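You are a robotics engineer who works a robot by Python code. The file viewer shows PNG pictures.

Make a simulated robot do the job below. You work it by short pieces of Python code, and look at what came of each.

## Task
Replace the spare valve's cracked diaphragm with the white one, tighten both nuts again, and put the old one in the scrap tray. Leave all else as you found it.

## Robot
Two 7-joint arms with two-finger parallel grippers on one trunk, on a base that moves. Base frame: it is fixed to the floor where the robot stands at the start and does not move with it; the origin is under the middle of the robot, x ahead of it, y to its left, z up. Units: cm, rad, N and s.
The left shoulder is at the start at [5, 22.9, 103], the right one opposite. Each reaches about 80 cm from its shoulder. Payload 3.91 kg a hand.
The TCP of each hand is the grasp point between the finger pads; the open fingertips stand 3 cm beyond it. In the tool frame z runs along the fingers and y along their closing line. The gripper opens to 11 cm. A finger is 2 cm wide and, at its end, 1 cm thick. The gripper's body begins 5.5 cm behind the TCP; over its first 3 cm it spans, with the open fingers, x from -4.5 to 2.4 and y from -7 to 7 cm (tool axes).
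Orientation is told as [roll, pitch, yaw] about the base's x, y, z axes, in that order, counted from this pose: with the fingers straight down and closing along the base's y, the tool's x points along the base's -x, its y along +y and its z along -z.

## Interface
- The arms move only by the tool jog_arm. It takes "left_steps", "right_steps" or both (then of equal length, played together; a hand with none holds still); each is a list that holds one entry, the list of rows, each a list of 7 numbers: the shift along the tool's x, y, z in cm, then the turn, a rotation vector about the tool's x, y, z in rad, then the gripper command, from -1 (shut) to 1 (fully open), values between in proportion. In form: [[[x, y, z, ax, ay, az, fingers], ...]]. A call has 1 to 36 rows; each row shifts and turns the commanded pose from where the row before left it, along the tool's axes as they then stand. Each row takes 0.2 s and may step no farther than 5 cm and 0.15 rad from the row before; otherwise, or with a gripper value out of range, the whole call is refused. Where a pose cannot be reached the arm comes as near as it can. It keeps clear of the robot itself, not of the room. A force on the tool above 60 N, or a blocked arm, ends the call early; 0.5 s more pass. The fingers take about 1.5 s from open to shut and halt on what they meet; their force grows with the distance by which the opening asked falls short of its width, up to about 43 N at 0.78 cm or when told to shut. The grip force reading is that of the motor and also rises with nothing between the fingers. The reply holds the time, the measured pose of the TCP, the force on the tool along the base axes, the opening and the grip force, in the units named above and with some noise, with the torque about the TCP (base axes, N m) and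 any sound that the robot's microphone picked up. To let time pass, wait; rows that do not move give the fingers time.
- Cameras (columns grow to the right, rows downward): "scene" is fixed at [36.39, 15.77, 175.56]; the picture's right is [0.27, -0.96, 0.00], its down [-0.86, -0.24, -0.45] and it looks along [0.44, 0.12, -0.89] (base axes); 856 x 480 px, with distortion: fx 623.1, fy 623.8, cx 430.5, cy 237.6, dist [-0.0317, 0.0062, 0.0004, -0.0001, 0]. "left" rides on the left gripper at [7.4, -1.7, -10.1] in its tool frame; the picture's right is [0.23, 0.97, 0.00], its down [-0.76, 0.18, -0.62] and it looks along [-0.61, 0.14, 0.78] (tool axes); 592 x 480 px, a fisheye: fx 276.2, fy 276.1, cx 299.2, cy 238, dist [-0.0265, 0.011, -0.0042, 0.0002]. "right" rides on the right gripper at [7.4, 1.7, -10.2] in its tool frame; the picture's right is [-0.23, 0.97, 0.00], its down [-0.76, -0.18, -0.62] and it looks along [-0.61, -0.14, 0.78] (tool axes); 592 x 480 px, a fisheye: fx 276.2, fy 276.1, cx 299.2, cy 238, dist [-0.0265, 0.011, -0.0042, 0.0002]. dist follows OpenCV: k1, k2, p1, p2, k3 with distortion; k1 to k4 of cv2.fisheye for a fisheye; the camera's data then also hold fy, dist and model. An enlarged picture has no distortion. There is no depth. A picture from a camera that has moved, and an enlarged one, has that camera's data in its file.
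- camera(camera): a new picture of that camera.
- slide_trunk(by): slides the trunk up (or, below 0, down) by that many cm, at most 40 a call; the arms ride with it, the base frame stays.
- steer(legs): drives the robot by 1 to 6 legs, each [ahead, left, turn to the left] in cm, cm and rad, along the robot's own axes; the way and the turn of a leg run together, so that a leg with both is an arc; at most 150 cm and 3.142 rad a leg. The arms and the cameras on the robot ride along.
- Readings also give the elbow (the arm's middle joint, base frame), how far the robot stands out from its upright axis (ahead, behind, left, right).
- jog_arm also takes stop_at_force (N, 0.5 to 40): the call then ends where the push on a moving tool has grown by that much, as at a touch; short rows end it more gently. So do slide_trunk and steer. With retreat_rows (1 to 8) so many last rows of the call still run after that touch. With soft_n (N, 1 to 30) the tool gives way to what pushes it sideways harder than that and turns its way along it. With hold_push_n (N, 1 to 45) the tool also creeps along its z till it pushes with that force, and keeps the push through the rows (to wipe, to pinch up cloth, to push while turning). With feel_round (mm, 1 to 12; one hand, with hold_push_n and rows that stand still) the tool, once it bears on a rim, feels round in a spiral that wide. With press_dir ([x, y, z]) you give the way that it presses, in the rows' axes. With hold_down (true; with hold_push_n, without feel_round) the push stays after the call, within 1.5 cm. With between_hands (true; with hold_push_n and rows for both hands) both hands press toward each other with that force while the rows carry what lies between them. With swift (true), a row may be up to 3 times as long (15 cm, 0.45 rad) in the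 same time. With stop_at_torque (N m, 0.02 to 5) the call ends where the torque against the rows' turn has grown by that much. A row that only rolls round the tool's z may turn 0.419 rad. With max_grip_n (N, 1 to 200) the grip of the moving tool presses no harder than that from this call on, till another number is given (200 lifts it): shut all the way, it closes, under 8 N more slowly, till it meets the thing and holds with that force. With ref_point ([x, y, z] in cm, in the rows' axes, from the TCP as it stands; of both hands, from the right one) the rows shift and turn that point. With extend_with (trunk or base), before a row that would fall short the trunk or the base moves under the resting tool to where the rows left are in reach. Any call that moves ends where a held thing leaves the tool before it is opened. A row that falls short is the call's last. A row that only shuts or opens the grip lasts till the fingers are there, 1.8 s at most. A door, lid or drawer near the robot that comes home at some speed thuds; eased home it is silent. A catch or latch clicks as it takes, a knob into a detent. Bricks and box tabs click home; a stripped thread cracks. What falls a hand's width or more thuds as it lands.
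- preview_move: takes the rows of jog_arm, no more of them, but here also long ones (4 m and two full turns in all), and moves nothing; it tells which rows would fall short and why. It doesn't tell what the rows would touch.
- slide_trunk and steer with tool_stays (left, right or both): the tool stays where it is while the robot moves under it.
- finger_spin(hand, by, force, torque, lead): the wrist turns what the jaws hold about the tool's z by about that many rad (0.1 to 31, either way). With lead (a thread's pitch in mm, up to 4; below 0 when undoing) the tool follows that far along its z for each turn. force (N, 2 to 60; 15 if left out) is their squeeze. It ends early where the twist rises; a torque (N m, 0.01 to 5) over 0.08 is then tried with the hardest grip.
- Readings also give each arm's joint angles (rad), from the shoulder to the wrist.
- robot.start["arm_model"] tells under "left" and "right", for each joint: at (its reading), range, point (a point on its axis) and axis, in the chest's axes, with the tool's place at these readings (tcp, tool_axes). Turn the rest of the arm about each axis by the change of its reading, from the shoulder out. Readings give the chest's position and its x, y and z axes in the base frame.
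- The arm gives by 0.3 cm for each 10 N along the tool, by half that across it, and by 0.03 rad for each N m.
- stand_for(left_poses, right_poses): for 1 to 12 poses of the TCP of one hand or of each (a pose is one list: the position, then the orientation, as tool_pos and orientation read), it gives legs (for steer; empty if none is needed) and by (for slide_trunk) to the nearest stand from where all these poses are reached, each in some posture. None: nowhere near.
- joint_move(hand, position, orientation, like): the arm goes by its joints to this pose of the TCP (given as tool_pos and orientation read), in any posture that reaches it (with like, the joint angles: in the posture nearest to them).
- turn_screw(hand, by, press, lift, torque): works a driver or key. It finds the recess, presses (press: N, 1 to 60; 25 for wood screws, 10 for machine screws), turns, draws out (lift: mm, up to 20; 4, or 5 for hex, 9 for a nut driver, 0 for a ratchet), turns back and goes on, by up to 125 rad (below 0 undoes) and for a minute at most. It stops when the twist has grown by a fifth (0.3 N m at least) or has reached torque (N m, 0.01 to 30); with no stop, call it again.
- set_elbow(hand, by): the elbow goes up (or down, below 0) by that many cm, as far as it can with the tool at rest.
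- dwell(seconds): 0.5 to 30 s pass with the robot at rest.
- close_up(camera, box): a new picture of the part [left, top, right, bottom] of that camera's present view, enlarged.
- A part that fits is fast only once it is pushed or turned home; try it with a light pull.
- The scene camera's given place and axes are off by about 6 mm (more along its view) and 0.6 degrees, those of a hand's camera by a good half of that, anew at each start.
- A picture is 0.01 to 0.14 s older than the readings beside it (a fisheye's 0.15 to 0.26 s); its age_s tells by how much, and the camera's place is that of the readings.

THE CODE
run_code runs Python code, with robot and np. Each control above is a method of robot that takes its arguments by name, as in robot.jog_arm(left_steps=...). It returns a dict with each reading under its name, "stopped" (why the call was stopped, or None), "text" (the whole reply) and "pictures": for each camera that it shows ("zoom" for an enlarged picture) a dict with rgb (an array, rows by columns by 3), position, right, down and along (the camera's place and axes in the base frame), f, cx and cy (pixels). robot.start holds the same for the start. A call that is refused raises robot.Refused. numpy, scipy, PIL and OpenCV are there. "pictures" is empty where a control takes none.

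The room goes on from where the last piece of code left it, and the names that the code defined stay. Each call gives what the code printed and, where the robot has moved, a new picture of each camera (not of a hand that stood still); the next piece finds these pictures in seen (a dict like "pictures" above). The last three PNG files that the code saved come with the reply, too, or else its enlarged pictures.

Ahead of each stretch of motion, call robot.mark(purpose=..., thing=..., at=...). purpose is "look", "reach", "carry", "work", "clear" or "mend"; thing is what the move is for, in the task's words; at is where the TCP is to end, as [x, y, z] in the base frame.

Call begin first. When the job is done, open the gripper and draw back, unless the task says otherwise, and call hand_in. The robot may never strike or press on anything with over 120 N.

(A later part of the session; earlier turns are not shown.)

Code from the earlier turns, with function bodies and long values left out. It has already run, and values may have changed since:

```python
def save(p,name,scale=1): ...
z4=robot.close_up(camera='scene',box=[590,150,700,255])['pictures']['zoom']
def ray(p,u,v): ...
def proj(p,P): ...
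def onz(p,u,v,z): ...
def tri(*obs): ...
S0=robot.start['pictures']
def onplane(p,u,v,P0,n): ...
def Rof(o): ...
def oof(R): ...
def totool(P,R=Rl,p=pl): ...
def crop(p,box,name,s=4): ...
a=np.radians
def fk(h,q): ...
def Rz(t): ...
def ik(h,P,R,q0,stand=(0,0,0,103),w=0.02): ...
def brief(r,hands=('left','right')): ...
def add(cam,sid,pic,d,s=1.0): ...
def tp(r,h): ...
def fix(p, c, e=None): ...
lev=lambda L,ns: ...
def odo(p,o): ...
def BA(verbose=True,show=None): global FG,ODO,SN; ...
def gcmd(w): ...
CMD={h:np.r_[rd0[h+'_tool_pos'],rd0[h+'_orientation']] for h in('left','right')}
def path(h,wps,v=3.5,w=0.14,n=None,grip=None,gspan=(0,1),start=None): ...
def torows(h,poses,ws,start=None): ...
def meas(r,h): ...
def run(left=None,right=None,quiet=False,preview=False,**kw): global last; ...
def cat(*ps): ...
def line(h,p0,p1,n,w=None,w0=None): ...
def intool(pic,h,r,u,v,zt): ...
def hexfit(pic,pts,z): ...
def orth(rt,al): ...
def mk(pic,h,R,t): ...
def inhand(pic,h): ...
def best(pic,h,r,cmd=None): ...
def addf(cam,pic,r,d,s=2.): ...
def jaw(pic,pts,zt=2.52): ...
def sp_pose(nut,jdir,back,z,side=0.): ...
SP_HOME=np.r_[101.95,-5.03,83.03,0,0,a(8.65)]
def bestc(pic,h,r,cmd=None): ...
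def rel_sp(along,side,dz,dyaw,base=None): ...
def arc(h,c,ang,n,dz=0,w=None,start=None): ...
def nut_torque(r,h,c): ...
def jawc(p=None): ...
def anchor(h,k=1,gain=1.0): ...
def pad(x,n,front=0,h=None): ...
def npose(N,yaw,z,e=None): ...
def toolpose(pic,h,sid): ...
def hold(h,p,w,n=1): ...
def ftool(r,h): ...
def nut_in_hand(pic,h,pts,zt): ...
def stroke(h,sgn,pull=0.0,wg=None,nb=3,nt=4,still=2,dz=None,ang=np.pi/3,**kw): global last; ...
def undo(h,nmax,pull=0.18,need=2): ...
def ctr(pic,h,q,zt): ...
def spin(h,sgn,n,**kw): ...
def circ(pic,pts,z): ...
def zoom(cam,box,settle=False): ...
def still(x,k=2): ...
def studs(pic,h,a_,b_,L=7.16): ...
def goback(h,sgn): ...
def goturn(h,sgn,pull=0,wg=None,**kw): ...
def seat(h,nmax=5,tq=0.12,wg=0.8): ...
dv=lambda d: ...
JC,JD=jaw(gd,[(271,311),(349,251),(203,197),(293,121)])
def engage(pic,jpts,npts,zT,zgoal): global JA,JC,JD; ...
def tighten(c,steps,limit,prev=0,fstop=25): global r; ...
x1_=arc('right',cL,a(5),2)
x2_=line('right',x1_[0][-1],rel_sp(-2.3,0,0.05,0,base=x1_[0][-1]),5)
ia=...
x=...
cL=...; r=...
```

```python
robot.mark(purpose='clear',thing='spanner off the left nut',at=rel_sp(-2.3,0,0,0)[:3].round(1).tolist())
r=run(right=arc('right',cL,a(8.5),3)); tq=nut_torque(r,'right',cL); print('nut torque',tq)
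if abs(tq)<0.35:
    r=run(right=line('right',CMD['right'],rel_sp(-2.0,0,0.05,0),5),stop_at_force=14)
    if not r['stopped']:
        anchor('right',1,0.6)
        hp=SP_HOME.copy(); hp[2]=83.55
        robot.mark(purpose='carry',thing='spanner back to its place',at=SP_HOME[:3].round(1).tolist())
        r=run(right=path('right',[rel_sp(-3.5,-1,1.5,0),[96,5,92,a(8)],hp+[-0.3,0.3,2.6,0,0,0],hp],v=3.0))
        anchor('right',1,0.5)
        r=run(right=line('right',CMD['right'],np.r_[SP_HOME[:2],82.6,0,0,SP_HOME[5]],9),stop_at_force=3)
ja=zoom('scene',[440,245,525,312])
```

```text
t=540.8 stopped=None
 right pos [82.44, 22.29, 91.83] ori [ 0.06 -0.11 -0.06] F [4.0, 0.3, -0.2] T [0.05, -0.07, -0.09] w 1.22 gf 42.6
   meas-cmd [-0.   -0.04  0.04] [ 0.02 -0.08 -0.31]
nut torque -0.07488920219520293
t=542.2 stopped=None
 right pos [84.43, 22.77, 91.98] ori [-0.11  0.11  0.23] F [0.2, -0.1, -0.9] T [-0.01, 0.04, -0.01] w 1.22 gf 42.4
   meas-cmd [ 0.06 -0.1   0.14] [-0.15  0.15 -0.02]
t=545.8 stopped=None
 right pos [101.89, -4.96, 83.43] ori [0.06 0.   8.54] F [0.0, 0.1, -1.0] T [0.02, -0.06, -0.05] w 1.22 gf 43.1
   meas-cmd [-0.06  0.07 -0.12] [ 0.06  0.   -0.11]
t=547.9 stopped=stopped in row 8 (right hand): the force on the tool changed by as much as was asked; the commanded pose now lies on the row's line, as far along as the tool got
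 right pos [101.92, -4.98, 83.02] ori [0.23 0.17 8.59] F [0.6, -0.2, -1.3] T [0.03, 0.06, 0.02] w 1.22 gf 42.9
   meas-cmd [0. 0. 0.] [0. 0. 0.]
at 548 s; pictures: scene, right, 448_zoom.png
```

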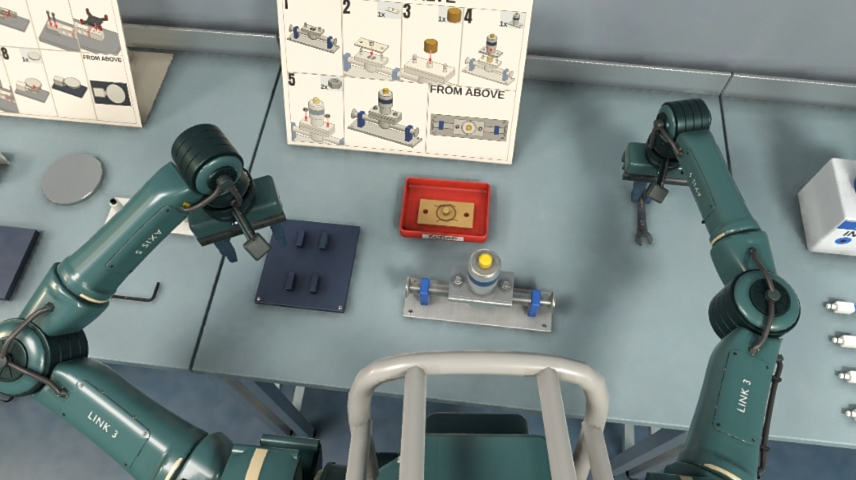

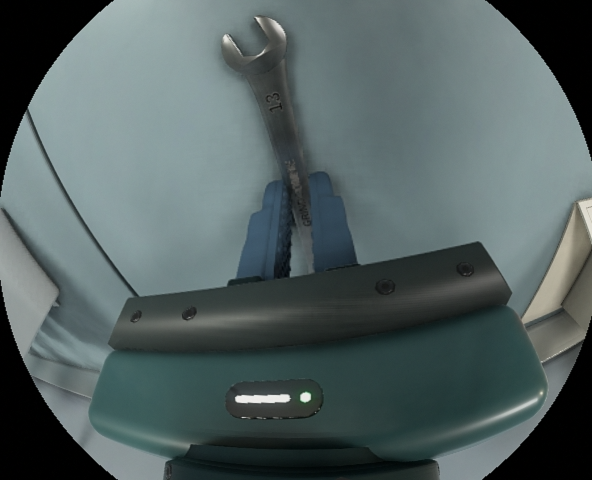

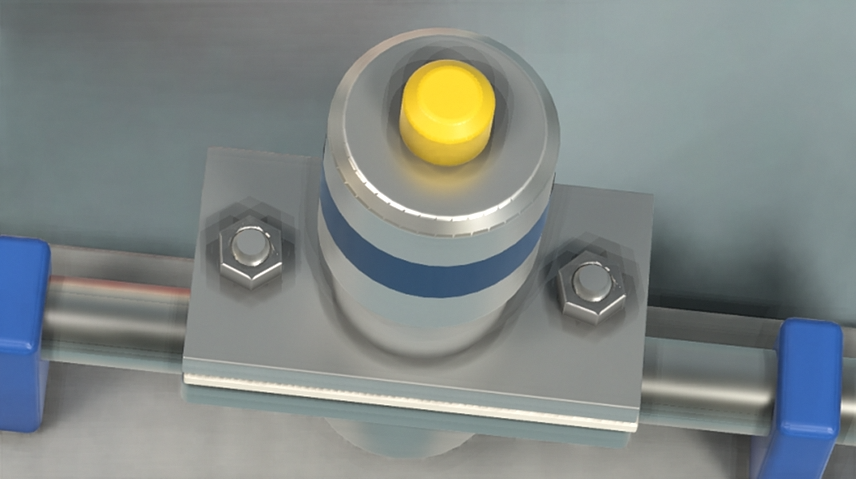

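```python
robot.mark(purpose='clear',thing='spanner',at=[80,-8,101])
r=run(right=hold('right',CMD['right'],3.5,1),quiet=True)
pr=path('right',[CMD['right']+[0,0,3,0,0,0],[93,-6,96,a(5)],[80,-8,101,0]],v=3,grip=11,gspan=(0.15,0.9))
pl=(np.tile(CMD['left'],(len(pr[0]),1)),np.linspace(6.5,11,len(pr[0])))
r=run(left=still(pl,1),right=still(pr,1))
sa=zoom('scene',[590,150,700,255]); sb_=zoom('scene',[385,165,565,340])
fin=robot.camera(camera='scene')['pictures']['scene']
dif=np.abs(fin['rgb'].astype(int)-S0['scene']['rgb'].astype(int)).max(2)
save(np.hstack([sa['rgb'][:,300:560],z4['rgb'][:,300:560]]),'spanner.png'); save(sb_,'valve.png'); save((np.clip(dif*3,0,255)).astype(np.uint8),'diff.png')
```

```text
t=551.6 stopped=None
 left pos [67.88, 50.04, 99.94] ori [ 0.    0.23 34.89] F [0.0, -0.3, -0.2] T [0.02, -0.02, 0.04] w 10.97 gf 0.0
   meas-cmd [-0.12  0.04 -0.06] [ 0.    0.23 -0.11]
t=551.6 stopped=None
 right pos [79.86, -8.09, 100.92] ori [-0.23 -0.57 -0.11] F [-0.4, 0.2, 0.5] T [-0.02, 0.01, 0.0] w 10.95 gf 0.0
   meas-cmd [-0.14 -0.09 -0.08] [-0.23 -0.57 -0.11]
at 552 s; pictures: scene, right, left, spanner.png, valve.png, diff.png
```

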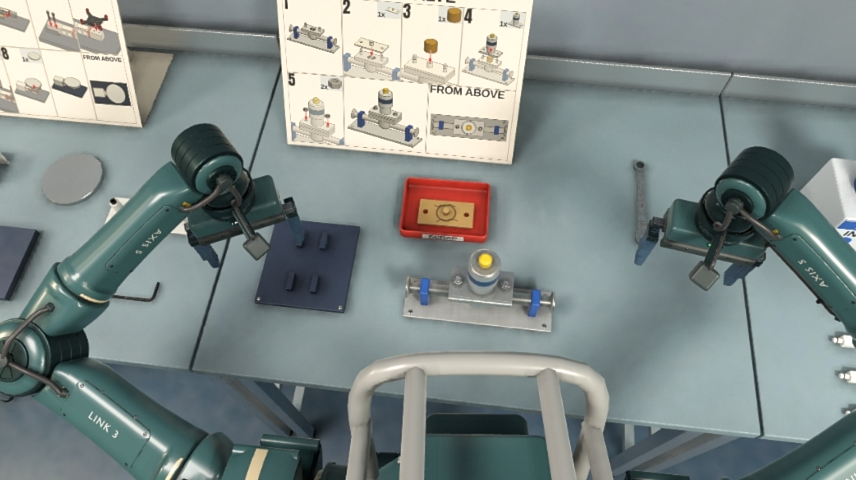

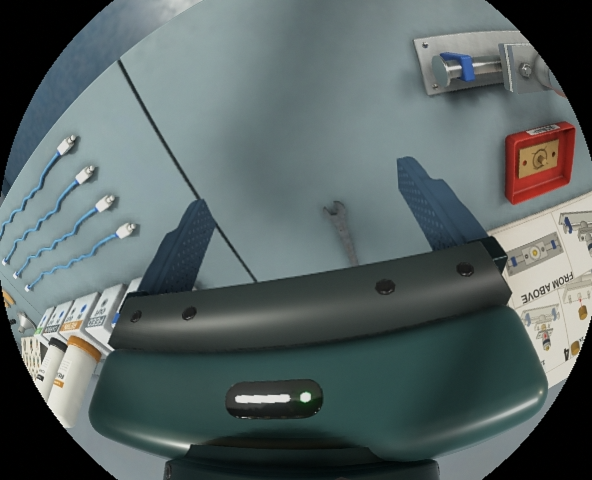

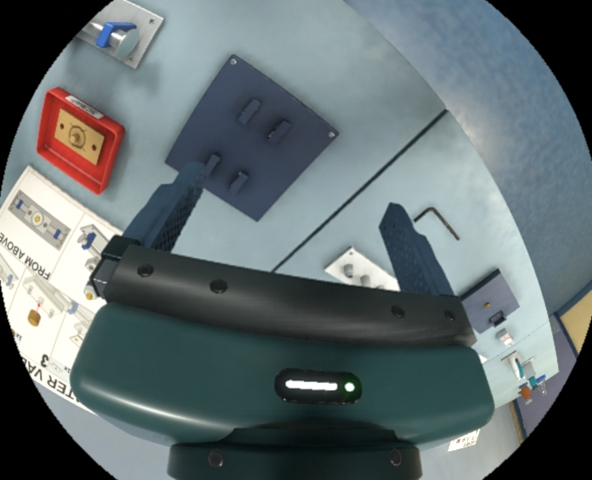

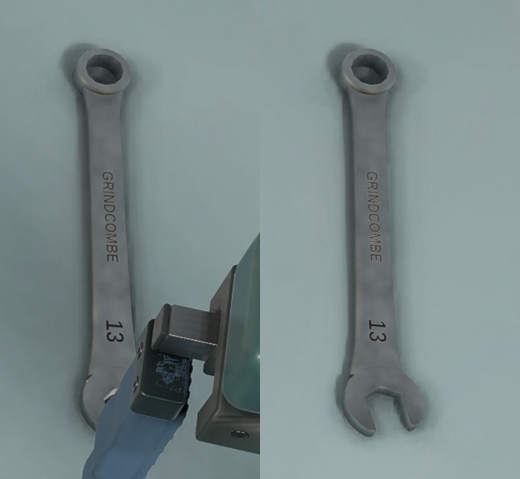

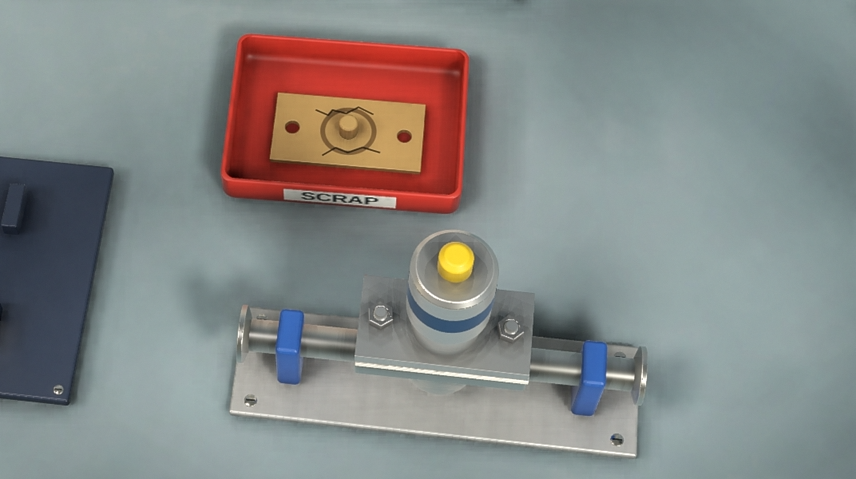

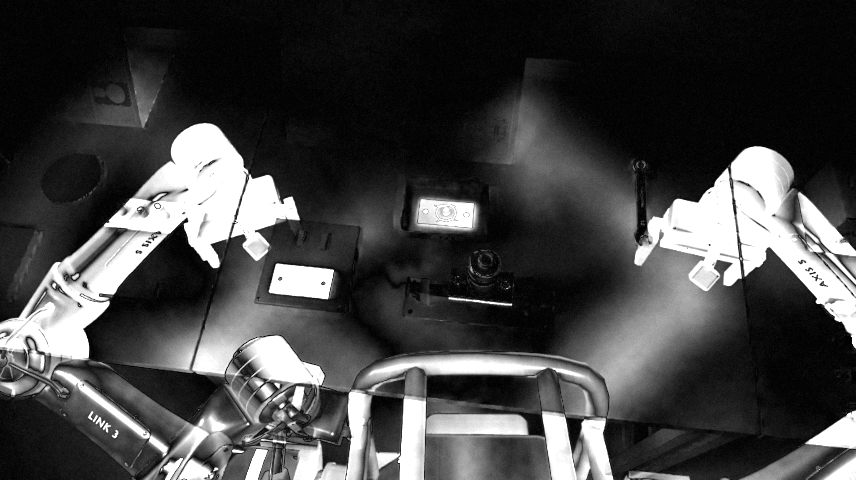

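Request:
hand_in()

```text
Handed in.
```

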